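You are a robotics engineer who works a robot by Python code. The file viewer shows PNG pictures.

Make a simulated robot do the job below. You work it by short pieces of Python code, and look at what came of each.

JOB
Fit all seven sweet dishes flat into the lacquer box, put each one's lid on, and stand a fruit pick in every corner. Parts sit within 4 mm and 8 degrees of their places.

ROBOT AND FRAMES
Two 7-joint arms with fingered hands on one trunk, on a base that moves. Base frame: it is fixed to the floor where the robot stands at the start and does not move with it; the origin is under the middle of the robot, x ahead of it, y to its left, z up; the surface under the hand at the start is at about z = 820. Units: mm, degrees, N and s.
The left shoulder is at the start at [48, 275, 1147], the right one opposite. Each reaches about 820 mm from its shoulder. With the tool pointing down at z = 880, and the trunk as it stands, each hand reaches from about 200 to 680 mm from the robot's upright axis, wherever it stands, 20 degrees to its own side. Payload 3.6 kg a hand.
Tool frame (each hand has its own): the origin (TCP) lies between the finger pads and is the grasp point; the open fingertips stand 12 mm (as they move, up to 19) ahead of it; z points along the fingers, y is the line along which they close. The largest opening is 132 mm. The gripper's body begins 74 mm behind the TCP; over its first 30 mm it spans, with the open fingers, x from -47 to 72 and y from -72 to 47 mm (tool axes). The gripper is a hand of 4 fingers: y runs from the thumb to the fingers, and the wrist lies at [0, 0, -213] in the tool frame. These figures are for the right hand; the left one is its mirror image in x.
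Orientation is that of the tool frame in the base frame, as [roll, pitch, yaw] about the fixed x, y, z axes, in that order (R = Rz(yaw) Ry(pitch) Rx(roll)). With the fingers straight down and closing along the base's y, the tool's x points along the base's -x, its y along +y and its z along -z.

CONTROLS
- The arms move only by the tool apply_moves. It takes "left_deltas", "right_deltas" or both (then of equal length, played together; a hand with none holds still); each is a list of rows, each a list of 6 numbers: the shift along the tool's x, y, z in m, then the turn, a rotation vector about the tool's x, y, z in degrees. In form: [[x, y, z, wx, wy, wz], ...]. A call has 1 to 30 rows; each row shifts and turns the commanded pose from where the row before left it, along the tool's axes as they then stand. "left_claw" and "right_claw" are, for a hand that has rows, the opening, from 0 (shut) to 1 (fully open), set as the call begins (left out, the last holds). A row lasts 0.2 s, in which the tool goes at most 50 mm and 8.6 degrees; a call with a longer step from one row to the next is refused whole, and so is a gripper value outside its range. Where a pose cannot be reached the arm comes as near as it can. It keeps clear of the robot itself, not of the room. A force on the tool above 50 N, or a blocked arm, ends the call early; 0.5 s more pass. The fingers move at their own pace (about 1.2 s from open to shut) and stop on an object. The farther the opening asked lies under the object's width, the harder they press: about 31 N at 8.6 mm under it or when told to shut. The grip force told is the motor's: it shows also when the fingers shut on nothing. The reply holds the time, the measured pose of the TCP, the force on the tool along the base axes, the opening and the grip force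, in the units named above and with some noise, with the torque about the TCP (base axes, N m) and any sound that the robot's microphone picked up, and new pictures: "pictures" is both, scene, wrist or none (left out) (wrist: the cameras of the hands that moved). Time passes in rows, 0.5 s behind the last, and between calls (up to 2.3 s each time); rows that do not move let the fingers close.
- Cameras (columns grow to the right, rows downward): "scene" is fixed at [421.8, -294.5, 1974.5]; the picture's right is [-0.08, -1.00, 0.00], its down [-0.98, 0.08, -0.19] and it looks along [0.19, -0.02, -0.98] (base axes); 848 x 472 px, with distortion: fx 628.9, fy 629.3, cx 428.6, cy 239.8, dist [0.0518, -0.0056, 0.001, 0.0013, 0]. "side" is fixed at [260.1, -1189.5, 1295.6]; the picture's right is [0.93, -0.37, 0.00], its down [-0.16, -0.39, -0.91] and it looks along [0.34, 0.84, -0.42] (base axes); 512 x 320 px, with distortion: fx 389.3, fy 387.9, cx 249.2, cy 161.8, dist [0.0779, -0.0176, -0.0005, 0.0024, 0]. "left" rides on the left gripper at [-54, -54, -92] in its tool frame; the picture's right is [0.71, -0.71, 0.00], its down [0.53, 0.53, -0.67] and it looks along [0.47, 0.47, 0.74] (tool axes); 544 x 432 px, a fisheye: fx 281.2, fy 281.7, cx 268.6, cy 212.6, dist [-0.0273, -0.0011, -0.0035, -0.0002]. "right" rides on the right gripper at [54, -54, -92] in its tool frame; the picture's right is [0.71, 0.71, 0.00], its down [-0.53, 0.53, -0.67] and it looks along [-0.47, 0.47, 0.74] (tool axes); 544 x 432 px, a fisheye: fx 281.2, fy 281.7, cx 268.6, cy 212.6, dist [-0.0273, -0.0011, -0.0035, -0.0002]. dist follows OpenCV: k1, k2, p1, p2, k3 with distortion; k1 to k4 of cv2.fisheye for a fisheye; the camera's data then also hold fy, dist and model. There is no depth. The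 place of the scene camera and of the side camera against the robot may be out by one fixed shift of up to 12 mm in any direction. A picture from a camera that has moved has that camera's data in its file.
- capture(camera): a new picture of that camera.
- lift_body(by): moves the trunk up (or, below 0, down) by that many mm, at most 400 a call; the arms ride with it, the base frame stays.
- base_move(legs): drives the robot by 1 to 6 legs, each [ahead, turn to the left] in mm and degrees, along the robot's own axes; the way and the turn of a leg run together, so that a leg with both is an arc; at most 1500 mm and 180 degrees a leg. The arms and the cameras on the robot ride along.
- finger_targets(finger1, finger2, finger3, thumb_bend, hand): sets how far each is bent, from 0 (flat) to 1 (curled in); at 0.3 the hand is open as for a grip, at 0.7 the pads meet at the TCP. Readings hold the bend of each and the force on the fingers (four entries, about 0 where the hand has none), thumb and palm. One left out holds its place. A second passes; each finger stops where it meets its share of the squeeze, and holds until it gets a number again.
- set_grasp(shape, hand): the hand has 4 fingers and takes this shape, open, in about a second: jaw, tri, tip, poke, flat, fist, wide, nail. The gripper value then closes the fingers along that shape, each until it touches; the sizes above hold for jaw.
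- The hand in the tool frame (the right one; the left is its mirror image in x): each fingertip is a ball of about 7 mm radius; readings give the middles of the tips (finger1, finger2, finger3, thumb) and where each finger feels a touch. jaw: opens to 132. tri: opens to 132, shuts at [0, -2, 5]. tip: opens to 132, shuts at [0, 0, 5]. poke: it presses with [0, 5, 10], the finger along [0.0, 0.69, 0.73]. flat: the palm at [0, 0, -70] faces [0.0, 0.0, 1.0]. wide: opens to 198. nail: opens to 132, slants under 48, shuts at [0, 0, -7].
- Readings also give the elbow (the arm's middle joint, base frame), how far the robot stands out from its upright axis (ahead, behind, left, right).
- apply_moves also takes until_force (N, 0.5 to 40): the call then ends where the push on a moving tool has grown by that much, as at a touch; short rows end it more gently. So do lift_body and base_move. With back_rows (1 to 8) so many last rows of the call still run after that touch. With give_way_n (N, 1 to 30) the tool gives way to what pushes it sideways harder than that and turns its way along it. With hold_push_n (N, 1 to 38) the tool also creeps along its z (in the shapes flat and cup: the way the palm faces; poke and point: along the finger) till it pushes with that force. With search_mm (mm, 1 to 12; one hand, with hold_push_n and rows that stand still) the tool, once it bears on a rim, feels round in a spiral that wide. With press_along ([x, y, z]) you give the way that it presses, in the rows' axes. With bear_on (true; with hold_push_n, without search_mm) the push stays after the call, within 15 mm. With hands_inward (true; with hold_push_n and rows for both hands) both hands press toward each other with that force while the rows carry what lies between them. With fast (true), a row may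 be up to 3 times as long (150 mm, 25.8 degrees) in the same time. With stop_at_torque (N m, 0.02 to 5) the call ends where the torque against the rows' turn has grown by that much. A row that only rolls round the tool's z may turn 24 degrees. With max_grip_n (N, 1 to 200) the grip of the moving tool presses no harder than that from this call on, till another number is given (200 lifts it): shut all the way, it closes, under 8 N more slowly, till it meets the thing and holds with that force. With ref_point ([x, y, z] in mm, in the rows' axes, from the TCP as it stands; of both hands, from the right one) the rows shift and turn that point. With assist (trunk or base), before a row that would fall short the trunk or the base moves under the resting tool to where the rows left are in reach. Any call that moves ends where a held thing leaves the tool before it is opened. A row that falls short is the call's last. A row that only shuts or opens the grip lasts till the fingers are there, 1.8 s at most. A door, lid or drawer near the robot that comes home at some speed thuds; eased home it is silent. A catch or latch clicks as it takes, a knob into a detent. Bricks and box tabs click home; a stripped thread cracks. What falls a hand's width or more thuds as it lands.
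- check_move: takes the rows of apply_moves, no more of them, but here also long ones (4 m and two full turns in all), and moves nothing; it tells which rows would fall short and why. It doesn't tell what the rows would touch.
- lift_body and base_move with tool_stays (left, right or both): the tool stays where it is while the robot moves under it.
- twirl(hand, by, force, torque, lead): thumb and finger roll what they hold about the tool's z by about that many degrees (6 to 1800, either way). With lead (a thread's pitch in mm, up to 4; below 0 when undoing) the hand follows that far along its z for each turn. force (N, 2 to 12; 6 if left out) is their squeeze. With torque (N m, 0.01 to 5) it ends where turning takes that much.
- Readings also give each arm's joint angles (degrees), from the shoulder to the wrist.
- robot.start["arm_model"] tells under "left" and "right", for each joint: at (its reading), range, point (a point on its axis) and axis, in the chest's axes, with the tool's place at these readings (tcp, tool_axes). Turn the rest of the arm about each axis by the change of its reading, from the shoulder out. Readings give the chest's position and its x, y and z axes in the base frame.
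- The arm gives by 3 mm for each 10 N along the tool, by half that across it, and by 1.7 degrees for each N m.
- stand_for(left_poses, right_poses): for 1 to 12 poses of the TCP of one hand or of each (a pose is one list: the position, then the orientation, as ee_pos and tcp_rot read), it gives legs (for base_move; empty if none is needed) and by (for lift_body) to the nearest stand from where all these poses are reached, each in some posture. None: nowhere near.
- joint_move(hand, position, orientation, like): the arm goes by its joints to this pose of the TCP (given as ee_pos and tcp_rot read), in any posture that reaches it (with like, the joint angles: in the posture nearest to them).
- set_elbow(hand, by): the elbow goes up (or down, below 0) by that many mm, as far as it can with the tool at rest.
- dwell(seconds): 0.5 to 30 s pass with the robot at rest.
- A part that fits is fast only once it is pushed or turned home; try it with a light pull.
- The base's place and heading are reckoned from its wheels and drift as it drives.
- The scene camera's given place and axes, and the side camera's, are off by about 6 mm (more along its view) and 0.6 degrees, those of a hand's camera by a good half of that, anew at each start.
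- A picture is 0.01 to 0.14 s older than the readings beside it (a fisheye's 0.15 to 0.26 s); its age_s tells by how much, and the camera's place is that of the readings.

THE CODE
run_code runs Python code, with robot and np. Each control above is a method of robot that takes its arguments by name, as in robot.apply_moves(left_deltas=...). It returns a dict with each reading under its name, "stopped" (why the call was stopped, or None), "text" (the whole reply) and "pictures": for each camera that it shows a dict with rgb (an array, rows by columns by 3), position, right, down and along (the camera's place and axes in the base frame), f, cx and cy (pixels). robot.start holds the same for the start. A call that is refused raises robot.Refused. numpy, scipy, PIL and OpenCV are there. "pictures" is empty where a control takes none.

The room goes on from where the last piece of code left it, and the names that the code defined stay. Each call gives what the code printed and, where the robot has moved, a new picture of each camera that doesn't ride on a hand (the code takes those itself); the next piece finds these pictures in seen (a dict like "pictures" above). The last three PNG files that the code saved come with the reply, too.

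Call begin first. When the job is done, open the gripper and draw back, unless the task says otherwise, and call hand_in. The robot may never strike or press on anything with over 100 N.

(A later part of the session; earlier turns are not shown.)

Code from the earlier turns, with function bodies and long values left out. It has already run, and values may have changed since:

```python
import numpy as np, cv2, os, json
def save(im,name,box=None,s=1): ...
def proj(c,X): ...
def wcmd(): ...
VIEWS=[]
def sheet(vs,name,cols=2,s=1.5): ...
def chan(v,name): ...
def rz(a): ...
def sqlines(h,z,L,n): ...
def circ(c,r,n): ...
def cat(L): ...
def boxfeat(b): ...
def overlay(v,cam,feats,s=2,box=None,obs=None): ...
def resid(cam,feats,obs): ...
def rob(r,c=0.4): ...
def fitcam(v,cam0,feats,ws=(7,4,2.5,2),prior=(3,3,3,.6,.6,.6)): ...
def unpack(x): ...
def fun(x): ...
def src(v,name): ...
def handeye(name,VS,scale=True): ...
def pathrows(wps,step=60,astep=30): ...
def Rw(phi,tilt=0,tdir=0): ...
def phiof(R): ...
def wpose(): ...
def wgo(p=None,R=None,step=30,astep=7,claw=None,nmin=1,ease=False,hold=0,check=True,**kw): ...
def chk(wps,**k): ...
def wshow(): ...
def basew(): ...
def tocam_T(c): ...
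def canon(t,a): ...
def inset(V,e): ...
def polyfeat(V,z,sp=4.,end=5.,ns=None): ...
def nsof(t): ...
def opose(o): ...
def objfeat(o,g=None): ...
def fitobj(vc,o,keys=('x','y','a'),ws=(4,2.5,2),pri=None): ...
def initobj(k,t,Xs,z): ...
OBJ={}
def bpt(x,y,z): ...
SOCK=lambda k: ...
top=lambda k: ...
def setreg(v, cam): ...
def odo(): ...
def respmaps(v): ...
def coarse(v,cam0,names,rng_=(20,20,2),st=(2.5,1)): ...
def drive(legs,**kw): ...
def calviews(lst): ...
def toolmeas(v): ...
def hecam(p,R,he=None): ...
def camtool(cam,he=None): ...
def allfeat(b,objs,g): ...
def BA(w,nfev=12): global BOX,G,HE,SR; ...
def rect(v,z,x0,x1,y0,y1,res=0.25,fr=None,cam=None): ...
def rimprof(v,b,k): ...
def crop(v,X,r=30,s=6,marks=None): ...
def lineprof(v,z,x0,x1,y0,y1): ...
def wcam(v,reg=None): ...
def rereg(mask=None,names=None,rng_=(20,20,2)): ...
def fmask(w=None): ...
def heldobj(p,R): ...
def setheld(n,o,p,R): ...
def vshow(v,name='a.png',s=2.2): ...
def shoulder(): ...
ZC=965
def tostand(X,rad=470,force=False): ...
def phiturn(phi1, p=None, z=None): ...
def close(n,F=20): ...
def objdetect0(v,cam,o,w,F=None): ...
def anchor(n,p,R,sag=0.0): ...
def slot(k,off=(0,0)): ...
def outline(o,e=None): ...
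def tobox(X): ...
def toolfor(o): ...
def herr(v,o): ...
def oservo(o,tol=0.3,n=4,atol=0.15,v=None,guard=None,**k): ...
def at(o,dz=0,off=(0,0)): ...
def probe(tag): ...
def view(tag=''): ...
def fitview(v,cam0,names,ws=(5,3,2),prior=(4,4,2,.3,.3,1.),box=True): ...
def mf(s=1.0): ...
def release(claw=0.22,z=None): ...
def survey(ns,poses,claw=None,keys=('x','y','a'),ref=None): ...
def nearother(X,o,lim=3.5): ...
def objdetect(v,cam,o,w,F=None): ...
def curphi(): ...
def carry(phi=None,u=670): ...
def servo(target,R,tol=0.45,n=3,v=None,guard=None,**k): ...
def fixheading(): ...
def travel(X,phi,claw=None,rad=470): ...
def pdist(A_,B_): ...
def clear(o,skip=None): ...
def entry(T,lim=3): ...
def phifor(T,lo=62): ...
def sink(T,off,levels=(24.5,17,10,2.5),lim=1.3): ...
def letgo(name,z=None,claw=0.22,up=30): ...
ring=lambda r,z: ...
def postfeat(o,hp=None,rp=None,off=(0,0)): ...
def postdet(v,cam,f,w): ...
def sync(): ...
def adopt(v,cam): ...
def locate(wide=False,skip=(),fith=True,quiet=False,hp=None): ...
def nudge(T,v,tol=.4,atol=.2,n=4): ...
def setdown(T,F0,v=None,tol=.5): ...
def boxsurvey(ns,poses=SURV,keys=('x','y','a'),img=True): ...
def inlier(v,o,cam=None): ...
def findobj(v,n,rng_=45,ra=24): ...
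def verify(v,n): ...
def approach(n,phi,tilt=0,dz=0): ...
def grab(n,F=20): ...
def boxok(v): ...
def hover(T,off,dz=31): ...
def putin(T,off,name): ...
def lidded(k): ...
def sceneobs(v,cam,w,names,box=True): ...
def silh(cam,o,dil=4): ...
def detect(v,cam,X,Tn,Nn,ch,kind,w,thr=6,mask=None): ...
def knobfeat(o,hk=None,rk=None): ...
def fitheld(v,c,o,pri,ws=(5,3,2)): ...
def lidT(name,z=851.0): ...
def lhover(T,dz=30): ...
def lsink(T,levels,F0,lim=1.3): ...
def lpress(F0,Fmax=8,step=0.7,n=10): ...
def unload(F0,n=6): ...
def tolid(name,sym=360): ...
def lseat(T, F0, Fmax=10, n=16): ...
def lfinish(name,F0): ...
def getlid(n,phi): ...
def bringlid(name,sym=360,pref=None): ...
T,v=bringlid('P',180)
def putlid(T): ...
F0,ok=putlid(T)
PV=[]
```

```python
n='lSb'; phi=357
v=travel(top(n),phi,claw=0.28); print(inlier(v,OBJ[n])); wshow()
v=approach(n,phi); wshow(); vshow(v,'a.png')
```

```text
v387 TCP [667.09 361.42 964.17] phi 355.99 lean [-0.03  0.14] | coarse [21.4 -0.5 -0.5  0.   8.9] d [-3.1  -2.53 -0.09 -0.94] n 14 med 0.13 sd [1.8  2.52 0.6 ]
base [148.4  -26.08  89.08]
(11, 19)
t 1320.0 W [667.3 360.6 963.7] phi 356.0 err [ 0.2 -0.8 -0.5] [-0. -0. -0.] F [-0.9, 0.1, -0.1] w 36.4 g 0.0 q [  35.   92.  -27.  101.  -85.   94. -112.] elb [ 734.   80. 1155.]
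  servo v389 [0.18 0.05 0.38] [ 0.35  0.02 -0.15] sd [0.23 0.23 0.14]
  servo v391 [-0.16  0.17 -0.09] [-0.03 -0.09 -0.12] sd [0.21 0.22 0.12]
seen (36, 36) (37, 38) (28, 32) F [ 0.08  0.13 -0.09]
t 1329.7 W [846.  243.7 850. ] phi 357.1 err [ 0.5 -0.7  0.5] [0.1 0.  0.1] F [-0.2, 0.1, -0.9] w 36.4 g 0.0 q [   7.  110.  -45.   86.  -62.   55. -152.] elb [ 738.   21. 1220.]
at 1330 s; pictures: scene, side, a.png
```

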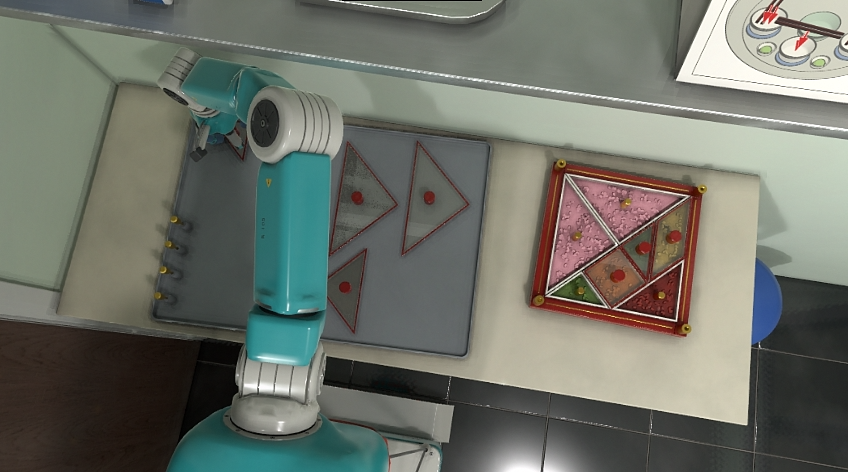

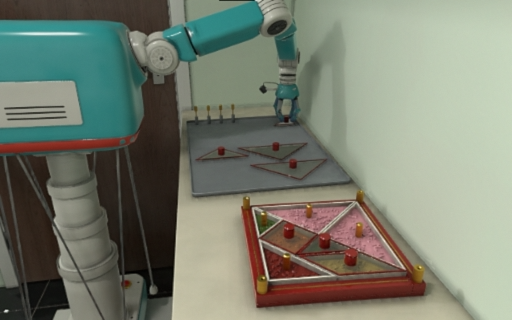

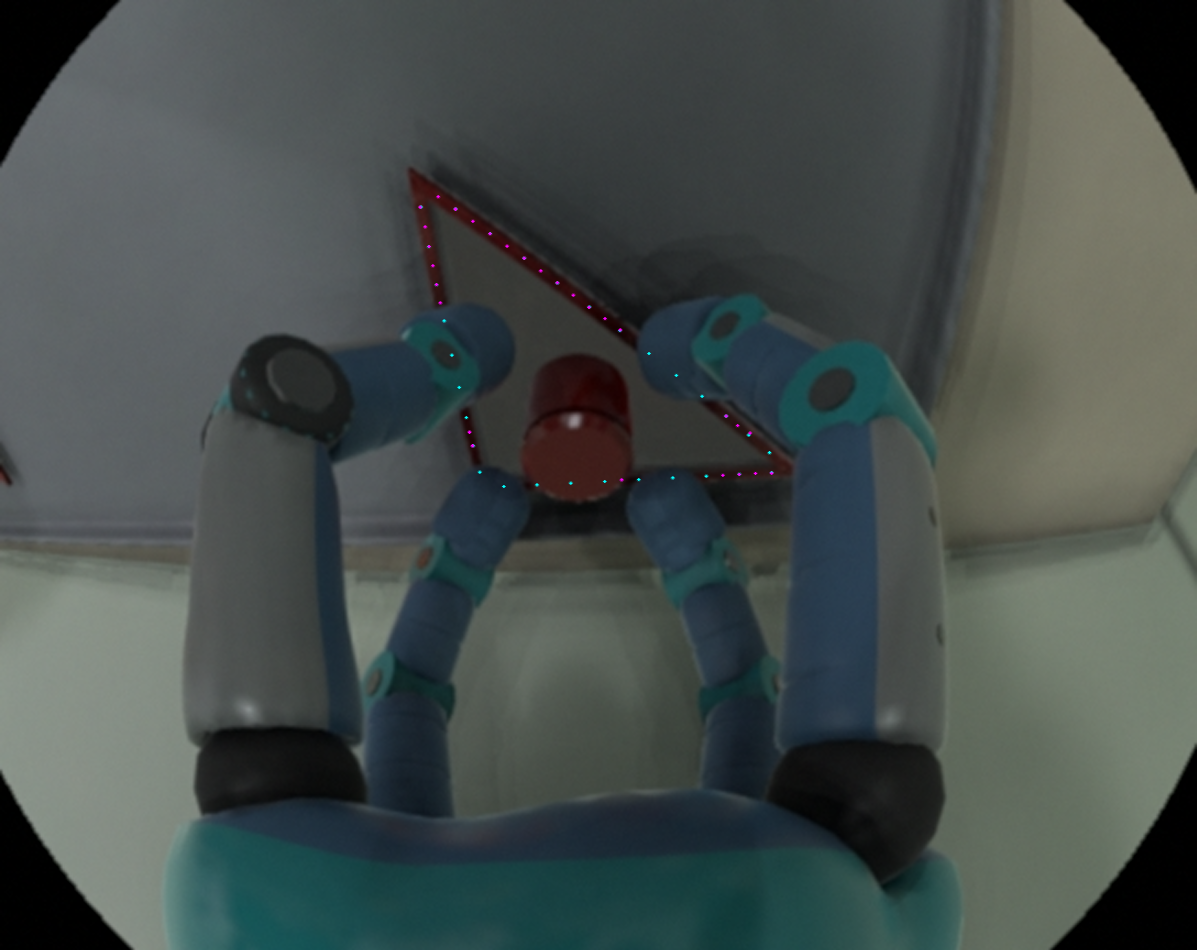

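```python
import warnings; warnings.filterwarnings('ignore')
v=grab(n,15); vshow(v,'a.png')
p,R=wcmd(); wgo((p[0]-10,p[1],ZC),step=15,ease=True); wgo((740,200,ZC),ease=True); v=locate(); v=locate(); vshow(v,'a.png')
T,v=bringlid('Sedge')
```

```text
grip 16.3 14.4 [14.6, 13.8, 15.0, 0.0, 13.9, 0.0] F [-0.07, 0.03, 0.09]
v392 TCP [845.57 244.42 849.59] phi 357.13 lean [-0.09  0.03] | d [0. 0. 0. 0.] n 0 med nan sd [1.5 1.5 0.3]
    held [845.61 244.9  826.74 -42.23   0.01   0.06] n 41 med 0.21 inhand [0.31 0.36 4.85]
v393 TCP [845.6  243.93 864.28] phi 357.12 lean [-0.05  0.12] | d [-0.16  0.38 -0.13 -0.  ] n 4 med 0.76 sd [1.39 1.38 0.29]
    held [845.61 244.46 841.38 -42.21   0.07  -0.02] n 41 med 0.22 inhand [0.36 0.33 4.9 ]
F [-0.02 -0.2  -0.26]
v394 TCP [739.58 200.75 965.08] phi 356.77 lean [-0.02  0.09] | d [0.08 0.03 0.19 0.15] n 176 med 0.04 sd [0.56 0.32 0.09]
    held [739.86 201.1  942.12 -42.44   0.05  -0.05] n 41 med 0.32 inhand [0.07 0.41 4.96]
v395 TCP [739.54 200.8  965.02] phi 356.80 lean [-0.01  0.1 ] | d [-0.    0.02  0.13  0.03] n 177 med 0.04 sd [0.56 0.32 0.09]
    held [739.77 201.2  942.05 -42.31   0.06  -0.06] n 41 med 0.40 inhand [0.14 0.41 4.96]
{'k': 'l', 't': 'S', 'x': np.float64(641.4547341569115), 'y': np.float64(-431.8653819362086), 'a': np.float64(-2.2366248715649704), 'z': 851.0} 396.8809375756234
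v396 TCP [ 665.38 -495.74  964.6 ] phi 396.18 lean [-0.11  0.15] | coarse [192.3  -3.   -0.5   0.   70. ] d [-0.83 -0.47 -0.17  0.18] n 323 med 0.17 sd [0.16 0.22 0.03]
  v397 err [-0.11 -0.28  0.52  0.27  0.04 -0.02] sd [0.16 0.3  0.04] F [-0.07, -0.28, 0.01]
('box 9/29', {'dL1': (58, 62), 'dL2': (4, 5), 'dM': (22, 57), 'dP': (0, 84), 'dS1': (3, 59), 'dS2': (23, 33), 'dQ': (0, 45), 'lSa': (59, 59), 'lQ': (44, 44), 'lP': (82, 84)})
  v398 err [-0.56 -0.46  0.62 -0.16  0.08 -0.03] sd [0.12 0.32 0.05] F [0.02, -0.18, -0.28]
  v399 err [ 0.37  0.21 -0.12 -0.16  0.09 -0.07] sd [0.13 0.32 0.05] F [0.05, -0.08, 0.05]
  v400 err [ 0.47  0.23 -0.19 -0.18  0.07 -0.07] sd [0.12 0.31 0.05] F [0.07, -0.05, -0.1]
  v401 err [-0.92  0.03  0.2  -0.15  0.09 -0.03] sd [0.13 0.33 0.05] F [-0.07, -0.1, -0.29]
  v402 err [ 0.08 -0.48  0.13 -0.17  0.06 -0.04] sd [0.12 0.32 0.05] F [-0.07, -0.1, -0.36]
('box 4/24', {'dL1': (62, 64), 'dL2': (11, 11), 'dM': (14, 47), 'dP': (0, 63), 'dS1': (0, 59), 'dS2': (17, 23), 'dQ': (0, 36), 'lSa': (57, 59), 'lQ': (35, 36), 'lP': (57, 57)})
t 1361.7 W [ 641.5 -432.1  904.4] phi 397.1 err [-0.   0.   0.5] [-0.   0.   0.2] F [0.6, 0.4, -0.1] w 16.6 g 14.8 q [  45.   75.  -35.   89.  -97.   95. -153.] elb [ 710. -713. 1099.]
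at 1362 s; pictures: scene, side, a.png, b.png
```

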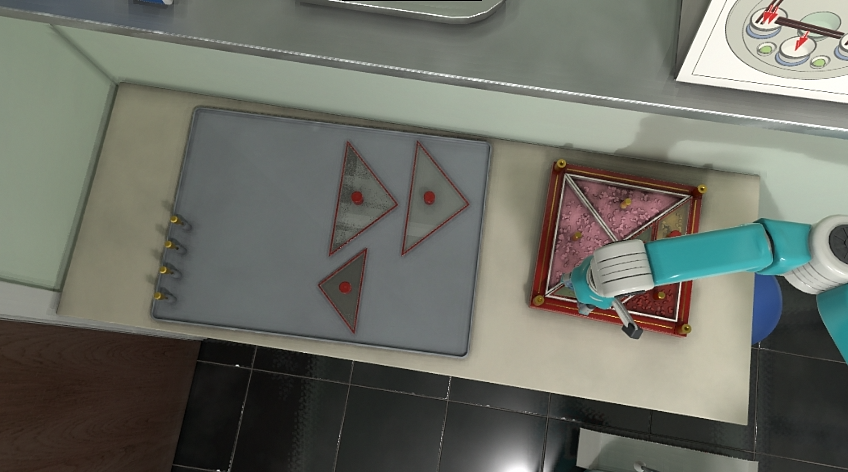

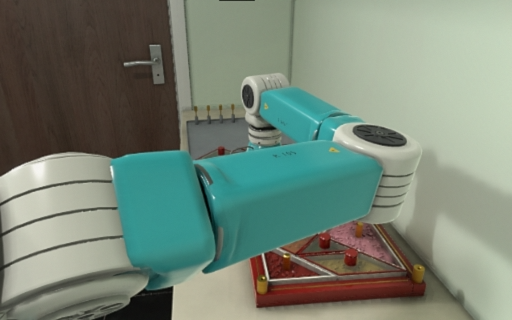

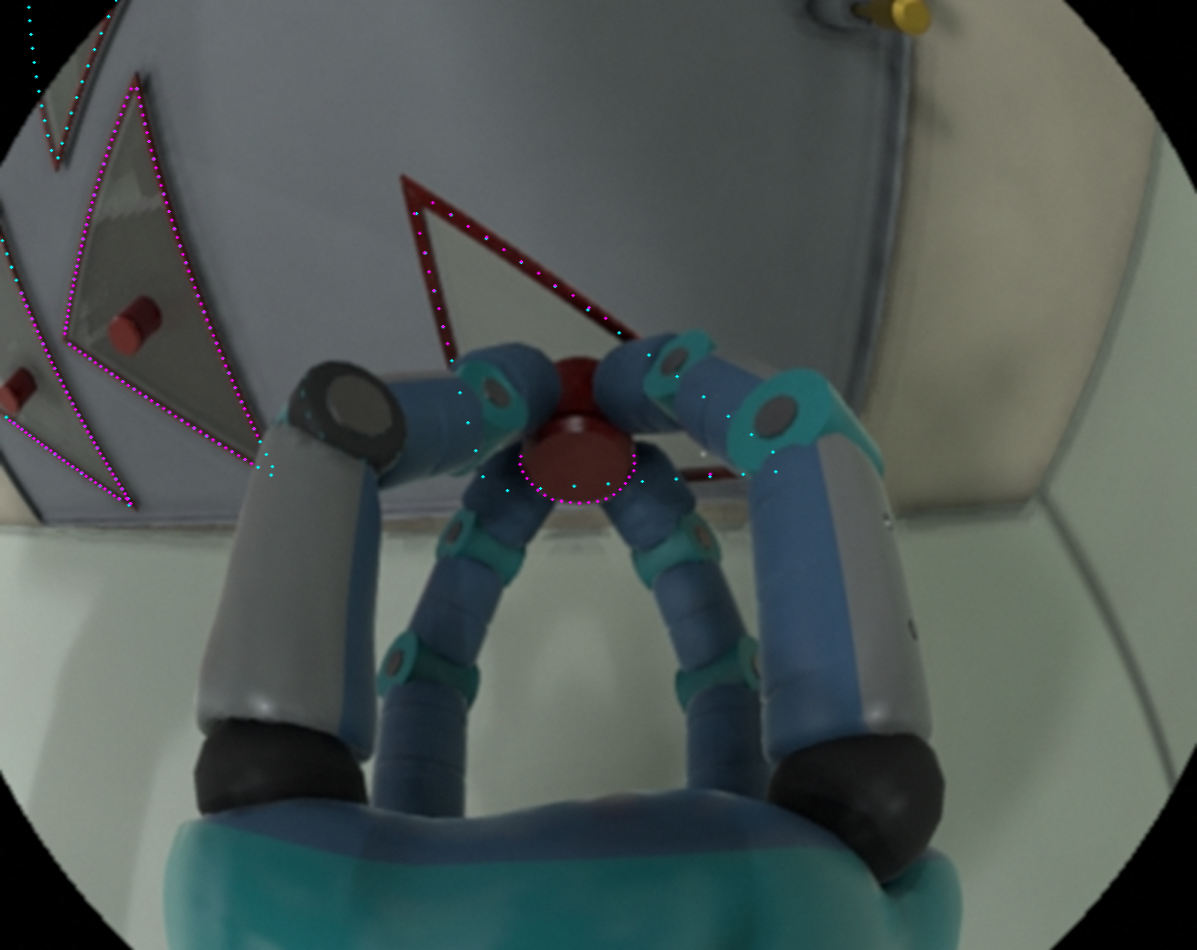

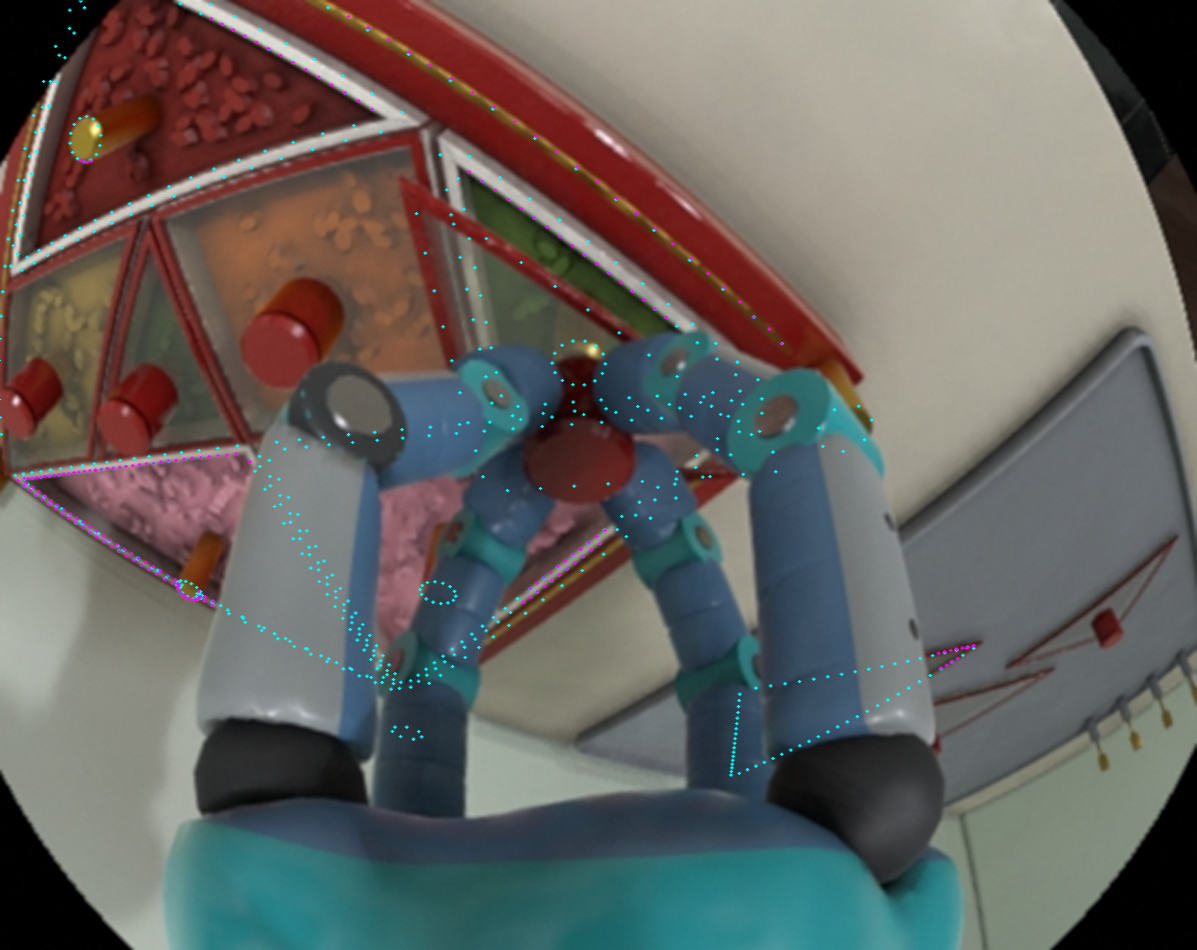

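```python
F0,ok=putlid(T)
if ok:
    v=lfinish('Sedge',F0); wgo(claw=1.0,hold=6); v=locate(); save(v['rgb'],'b.png',s=2)
```

```text
dz 24.5 err [ 0.7   0.45 -0.35  0.32  0.11 -0.03] dF [-0.08  0.19 -0.09] z 875.85
  dz 21 err [-0.07 -0.41  0.46  0.35  0.12 -0.02] dF [-0.12 -0.05 -0.19] z 871.54
  dz 15 err [-0.7  -0.5  -0.42  0.04 -0.38 -0.12] dF [-0.09  0.09 -0.06] z 866.42
  dz 8 err [ 0.26 -0.15  0.45  0.1  -0.36 -0.03] dF [ 1.97 -0.02  0.36] z 858.55
CONTACT
False
t 1373.6 W [ 640.8 -432.3  882.6] phi 396.8 err [-0.7  0.   0.8] [ 0.2  0.1 -0.1] F [1.5, -1.2, 0.8] w 16.9 g 14.8 q [  42.   75.  -36.   90.  -98.   92. -153.] elb [ 707. -716. 1088.]
at 1374 s; pictures: scene, side, a.png
```

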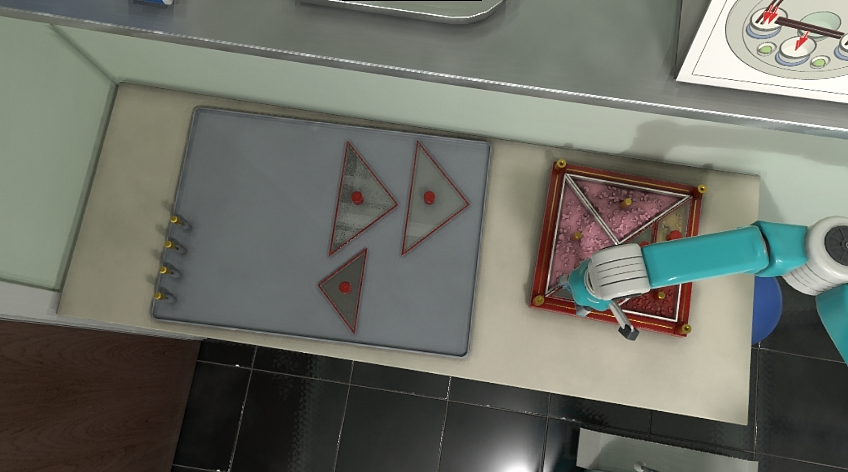

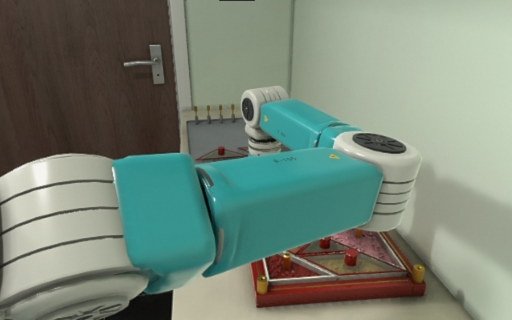

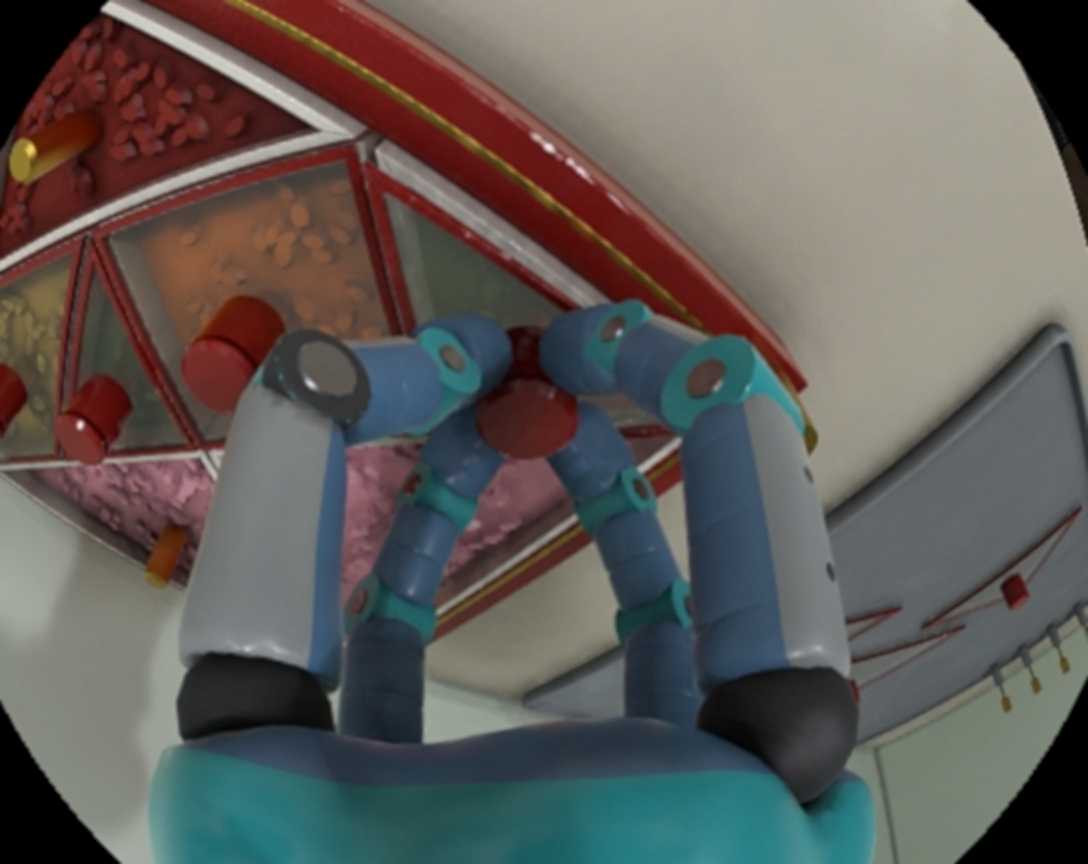

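```python
v0=VIEWS[-1]
print(clear(OBJ['dS2'],'dS2'))
for vv in VIEWS[-6:]:
    f=vv['F'][0]; ob=vv['O'][0]; r=((proj(vv['cam'],f[0])-ob[0])*ob[1]).sum(1)[ob[2]]
    F=objfeat(OBJ['dS2']); O=objdetect(vv,vv['cam'],OBJ['dS2'],2.5,F)
    print(vv['i'],'gold',np.round(np.median(r),2),[ (int(o[2].sum()),np.round(np.median(((proj(vv['cam'],f[0])-o[0])*o[1]).sum(1)[o[2]]),2)) for f,o in zip(F,O)],vv['d'])
p,R=wcmd(); wgo(p+[0.9,0,0.3],hold=2); v=locate(fith=False); print(mf(1.5)-F0,herr(v,at(T,8)))
vshow(v,'a.png')
```

```text
{'wall': np.float64(0.382560151879872), 'dL1': np.float64(84.96842881792168), 'dL2': np.float64(1.4654961363375976), 'dM': np.float64(3.4067846662564563), 'dP': np.float64(86.77754115358523), 'dS1': np.float64(85.02170544350764), 'dQ': np.float64(2.243190065067836)}
401 gold -1.0 [(0, np.float64(nan)), (17, np.float64(0.16))] [ 1.33  0.4  -0.41  0.03 -0.03  0.01]
402 gold -1.0 [(0, np.float64(nan)), (17, np.float64(0.12))] [-0.59 -0.35 -0.21  0.02 -0.04  0.04]
403 gold -1.01 [(0, np.float64(nan)), (16, np.float64(0.13))] [ 0.41  0.16 -0.64  0.02 -0.02  0.02]
404 gold -0.87 [(0, np.float64(nan)), (15, np.float64(0.2))] [-0.3  -1.03 -0.67  0.03 -0.04 -0.05]
405 gold -0.38 [(0, np.float64(nan)), (0, np.float64(nan))] [ 0.62  0.78 -0.99  0.01 -0.05 -0.09]
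406 gold -0.43 [(0, np.float64(nan)), (0, np.float64(nan))] [-0.7   0.39 -1.06  0.05 -0.05 -0.05]
v407 TCP [ 642.39 -432.47  881.57] phi 396.82 lean [-0.18  0.36] | d [-0.43 -0.24 -0.78  0.05] n 166 med 0.28 sd [0.12 0.3  0.06]
[-0.1   0.08 -0.08] [-0.81  0.02  0.39  0.06 -0.38 -0.1 ]
at 1377 s; pictures: scene, side, a.png
```

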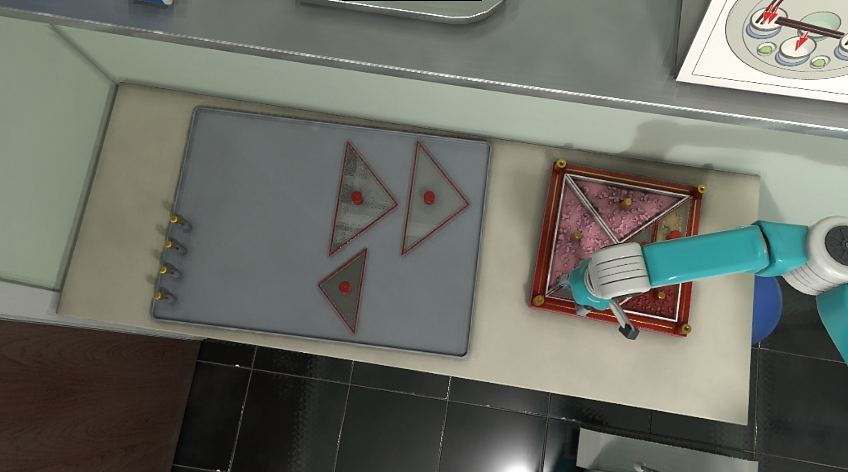

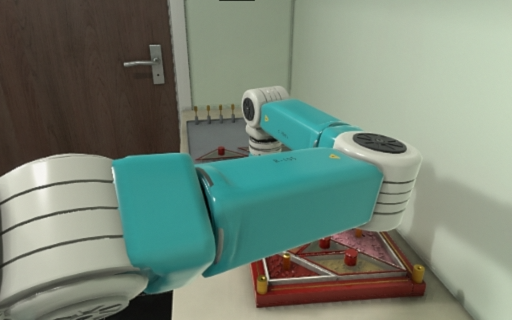

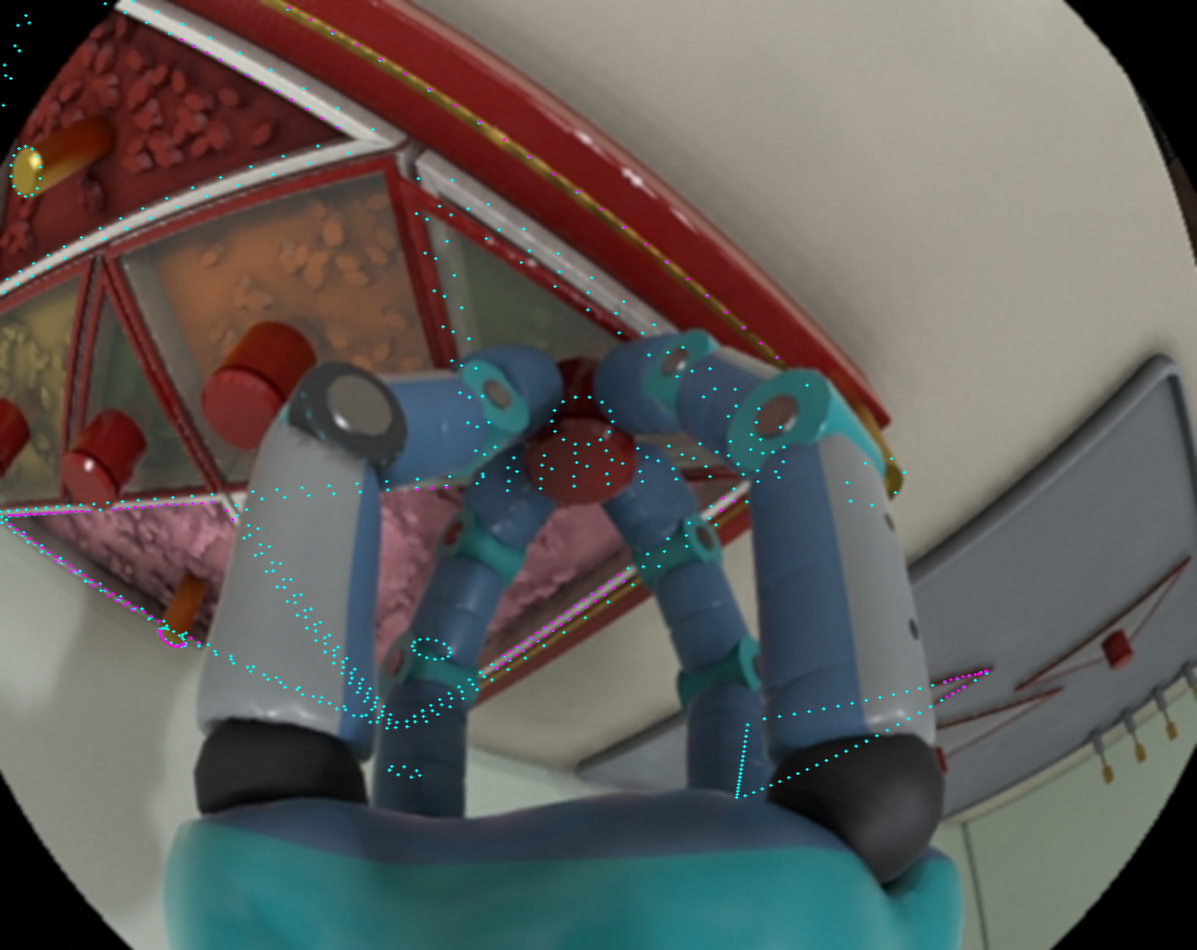

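```python
T['x']+=0.85
v,ok=lsink(T,(5.2,),F0)
if ok: v,ok=lseat(T,F0)
print(ok); wshow(); save(v['rgb'],'a.png',s=2)
if ok:
    v=lfinish('Sedge',F0); wgo(claw=1.0,hold=6); v=locate(); save(v['rgb'],'b.png',s=2)
```

```text
dz 5.2 err [-0.57 -0.27 -0.29  0.    0.04  0.46] dF [-0.07  0.04 -0.25] z 856.49
  z 856.58 err [-0.59 -0.22 -0.04  0.02  0.45] dF [-0.29 -0.28  0.09] 
  z 855.09 err [0.49 0.14 0.07 0.22 0.  ] dF [-0.2  -0.16 -0.05] 
  z 854.04 err [ 0.27  0.45  0.11  0.27 -0.03] dF [0.15 0.16 0.68] 
  z 853.28 err [ 0.03  0.37  0.11  0.2  -0.03] dF [-0.54 -0.34  2.1 ] 
  z 851.17 err [-0.27  0.07  0.2   0.28 -0.01] dF [-0.21  0.1  -0.34] 
  z 850.75 err [-0.32 -0.44  0.18  0.22  0.03] dF [-0.41 -1.01  2.75] 
  z 850.64 err [-0.33 -0.31  0.19  0.12  0.03] dF [-0.07 -0.06  5.49] 
  z 850.24 err [-0.38 -0.53  0.2  -0.16  0.04] dF [ 0.42 -0.9   8.27] 
  z 850.31 err [-0.36 -0.45  0.19 -0.17  0.04] dF [-0.25 -0.77  7.91] 
  z 850.08 err [-0.36 -0.54  0.18 -0.23  0.1 ] dF [-0.09 -1.1   9.97] 
True
t 1399.3 W [ 642.9 -432.2  873.8] phi 396.7 err [ 0.2 -0.4  1.8] [ 0.1 -0.  -0. ] F [0.4, -0.4, 10.3] w 17.8 g 14.5 q [  42.   74.  -37.   88.  -99.   91. -153.] elb [ 706. -716. 1086.]
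  unloaded [-0.25  0.77  0.35]
v420 TCP [ 642.63 -432.13  964.88] phi 397.05 lean [-0.23 -0.14] | d [-0.45 -0.96  0.51  0.42] n 277 med 0.20 sd [0.17 0.29 0.04]
lSb vs dish 1.3529132634300822 -0.279208037133742 -0.21741218773055948 ('box 56/65', {'dL1': (59, 60), 'dL2': (40, 40), 'dM': (30, 65), 'dP': (0, 84), 'dS1': (0, 49), 'dS2': (1, 53), 'dQ': (0, 54), 'lSa': (47, 47), 'lQ': (51, 51), 'lP': (84, 84), 'lSb': (42, 51)})
v421 TCP [ 642.44 -432.2   964.59] phi 397.10 lean [-0.2  -0.14] | d [ 0.35 -0.38  0.69  0.05] n 463 med 0.17 sd [0.15 0.22 0.02]
at 1416 s; pictures: scene, side, a.png, b.png
```

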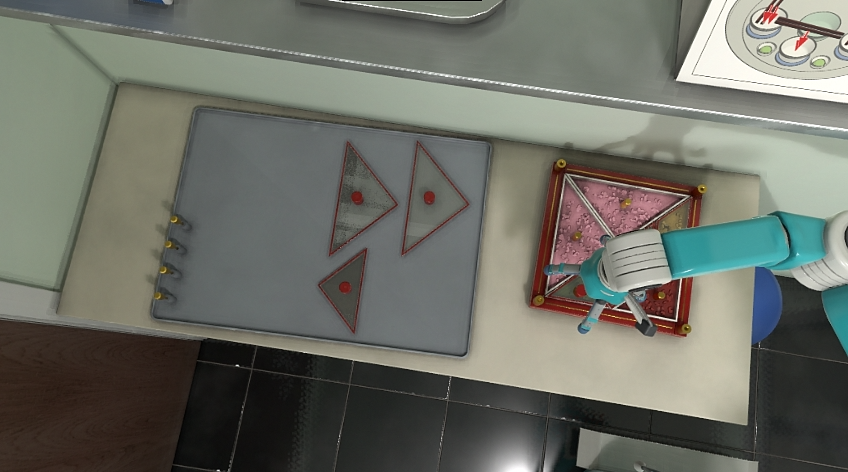

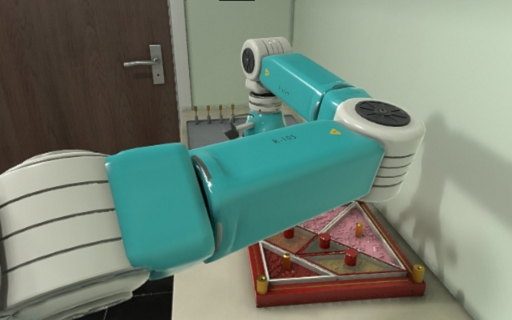

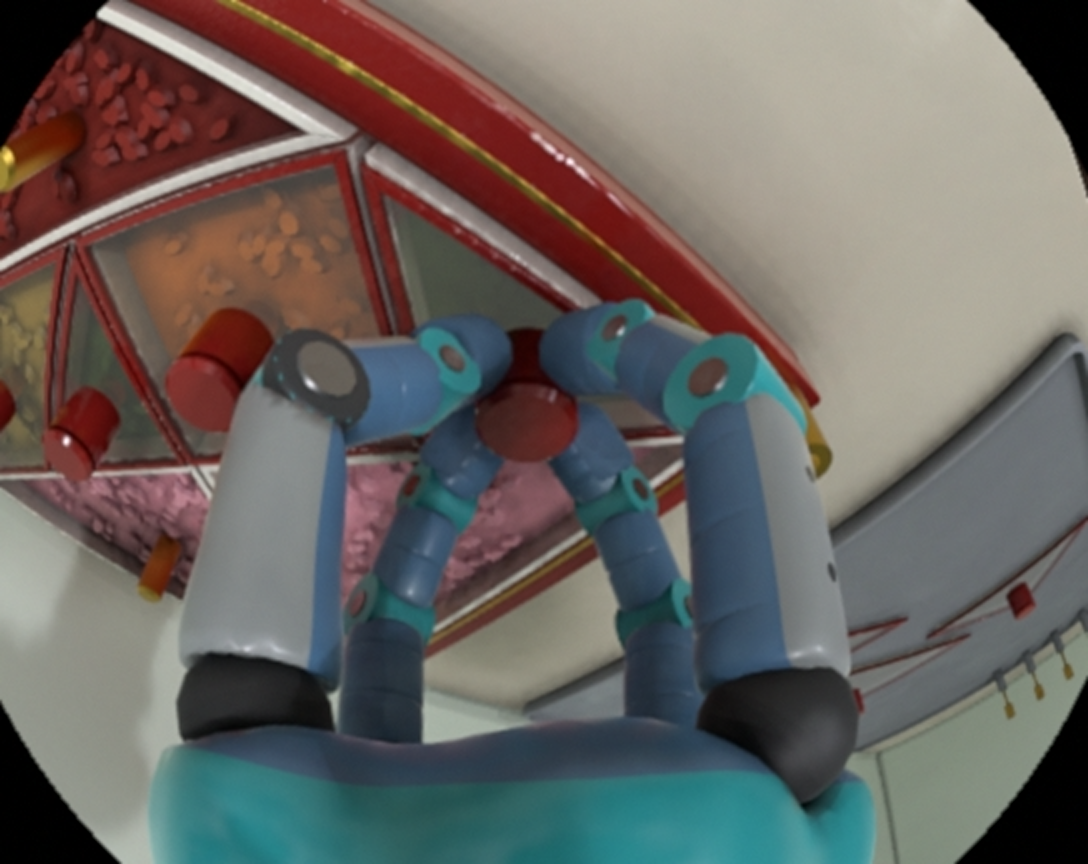

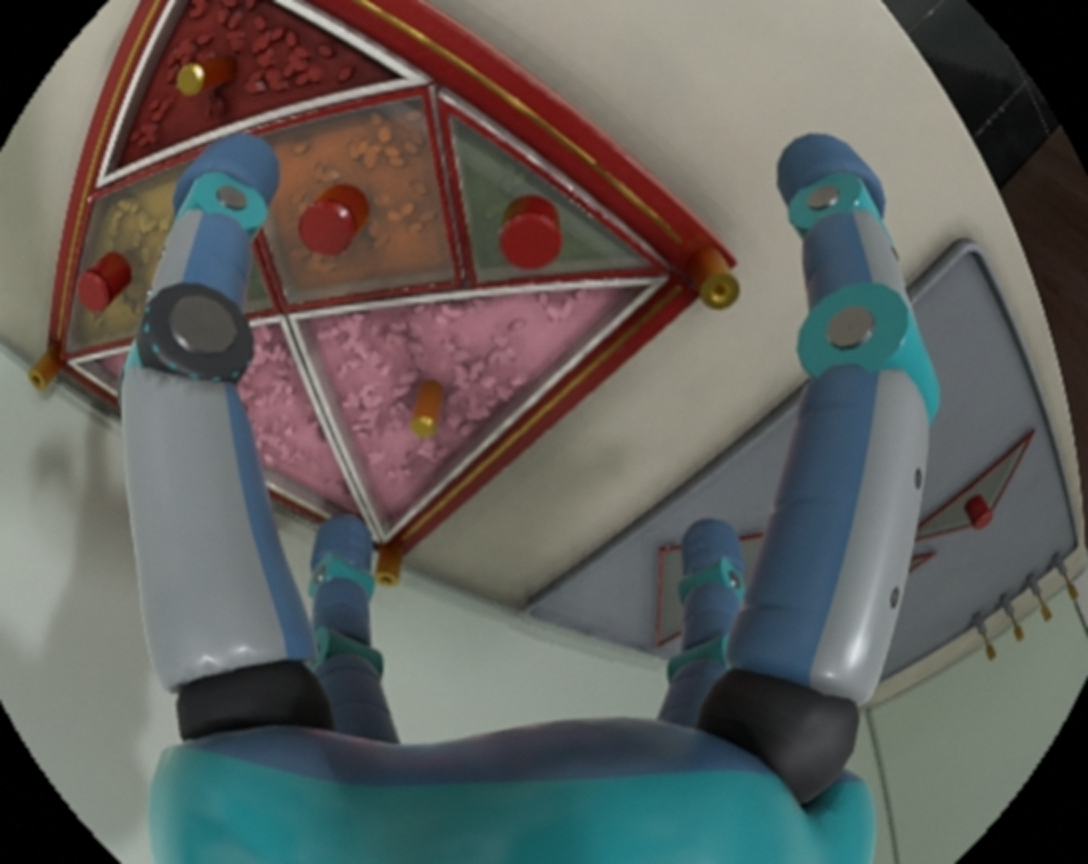

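```python
OBJ['lSb'].update(x=OBJ['dS2']['x']+0.5,y=OBJ['dS2']['y'])
v=getlid('lM',262); T,v=bringlid('M')
```

```text
v422 TCP [675.01 -68.8  964.79] phi 262.41 lean [0.32 0.02] | coarse [115.1   2.   -3.    0.   38.4] d [-0.93 -1.46 -0.85 -0.19] n 272 med 0.11 sd [0.26 0.22 0.03]
base [ 155.6  -458.88   89.26]
(85, 85)
  servo v425 [-0.27 -0.25  0.46] [-0.2   0.26  0.12] sd [0.16 0.14 0.04]
  servo v426 [ 0.23 -0.1   0.54] [-0.12 -0.21  0.11] sd [0.14 0.11 0.04]
seen (52, 52) (45, 45) (29, 33) F [0.08 0.07 0.08]
t 1438.6 W [585.6 -20.  848.5] phi 261.9 err [-0.1 -0.5 -0.8] [ 0.1  0.2 -0. ] F [0.1, -0.1, 0.2] w 37.1 g 0.2 q [  42.   72.  -40.   99. -100.   90.   -6.] elb [ 711. -281. 1068.]
grip 17.7 15.1 [13.4, 13.5, 13.8, 0.0, 13.3, 0.0] F [0.07, 0.1, 0.11]
v427 TCP [585.3  -19.43 849.13] phi 261.94 lean [-0.21  0.17] | d [-0.38  0.14 -0.15  0.05] n 158 med 0.11 sd [0.21 0.14 0.07]
    held [585.07 -19.5  826.75  91.43   0.09   0.12] n 51 med 0.11 inhand [-0.21 -0.01  4.38]
v428 TCP [585.68 -19.6  863.31] phi 261.95 lean [-0.25  0.18] | d [-0.48  0.62 -0.74 -0.04] n 169 med 0.13 sd [0.21 0.15 0.06]
    held [585.46 -19.66 840.96  91.48   0.     0.05] n 52 med 0.14 inhand [-0.19 -0.05  4.35]
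F [ 0.05  0.25 -0.66]
v429 TCP [670.88 -63.6  964.85] phi 262.43 lean [0.21 0.16] | d [ 0.67 -0.64 -0.5   0.03] n 187 med 0.10 sd [0.28 0.23 0.04]
    held [670.86 -63.7  942.42  91.88   0.05  -0.44] n 53 med 0.21 inhand [-0.21 -0.01  4.43]
{'k': 'l', 't': 'M', 'x': np.float64(655.4723879077195), 'y': np.float64(-570.0920545894305), 'a': np.float64(222.83825137044573), 'z': 851.0} 393.39139154575
v430 TCP [ 662.91 -620.34  964.11] phi 393.14 lean [ 0.02 -0.33] | coarse [121.1  -0.5   2.    0.   51.2] d [ 0.38  0.8  -1.12  0.  ] n 208 med 0.33 sd [0.24 0.19 0.05]
  v431 err [-0.35 -0.19  0.61  0.19  0.01 -0.05] sd [0.16 0.19 0.04] F [0.13, -0.16, -0.3]
('box 43/53', {'dL1': (62, 67), 'dL2': (14, 35), 'dM': (28, 28), 'dP': (0, 4), 'dS1': (0, 6), 'dS2': (0, 36), 'dQ': (0, 3), 'lSa': (4, 7), 'lQ': (3, 3), 'lP': (3, 3), 'lSb': (23, 36)})
  v432 err [-0.25  0.43 -0.58 -0.32  0.18 -0.08] sd [0.16 0.19 0.04] F [0.17, -0.06, -0.37]
  v433 err [ 0.11  0.22  0.25 -0.36  0.15 -0.1 ] sd [0.17 0.2  0.04] F [-0.09, -0.04, -0.61]
  v434 err [-0.07 -0.26  0.39  0.13 -0.32 -0.16] sd [0.16 0.2  0.04] F [-0.04, 0.21, -0.53]
('box 49/49', {'dL1': (56, 70), 'dL2': (13, 54), 'dM': (0, 17), 'dP': (0, 2), 'dS1': (3, 17), 'dS2': (1, 31), 'dQ': (0, 0), 'lSa': (3, 15), 'lQ': (0, 1), 'lP': (0, 1), 'lSb': (22, 32)})
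t 1469.4 W [ 654.7 -570.2  903. ] phi 393.4 err [-0.6 -0.3 -0.3] [0.2 0.1 0. ] F [0.0, -0.9, -0.6] w 18.3 g 15.1 q [  43.   78.  -34.   90.  -96.   94. -150.] elb [ 718. -851. 1100.]
at 1469 s; pictures: scene, side, a.png, b.png
```

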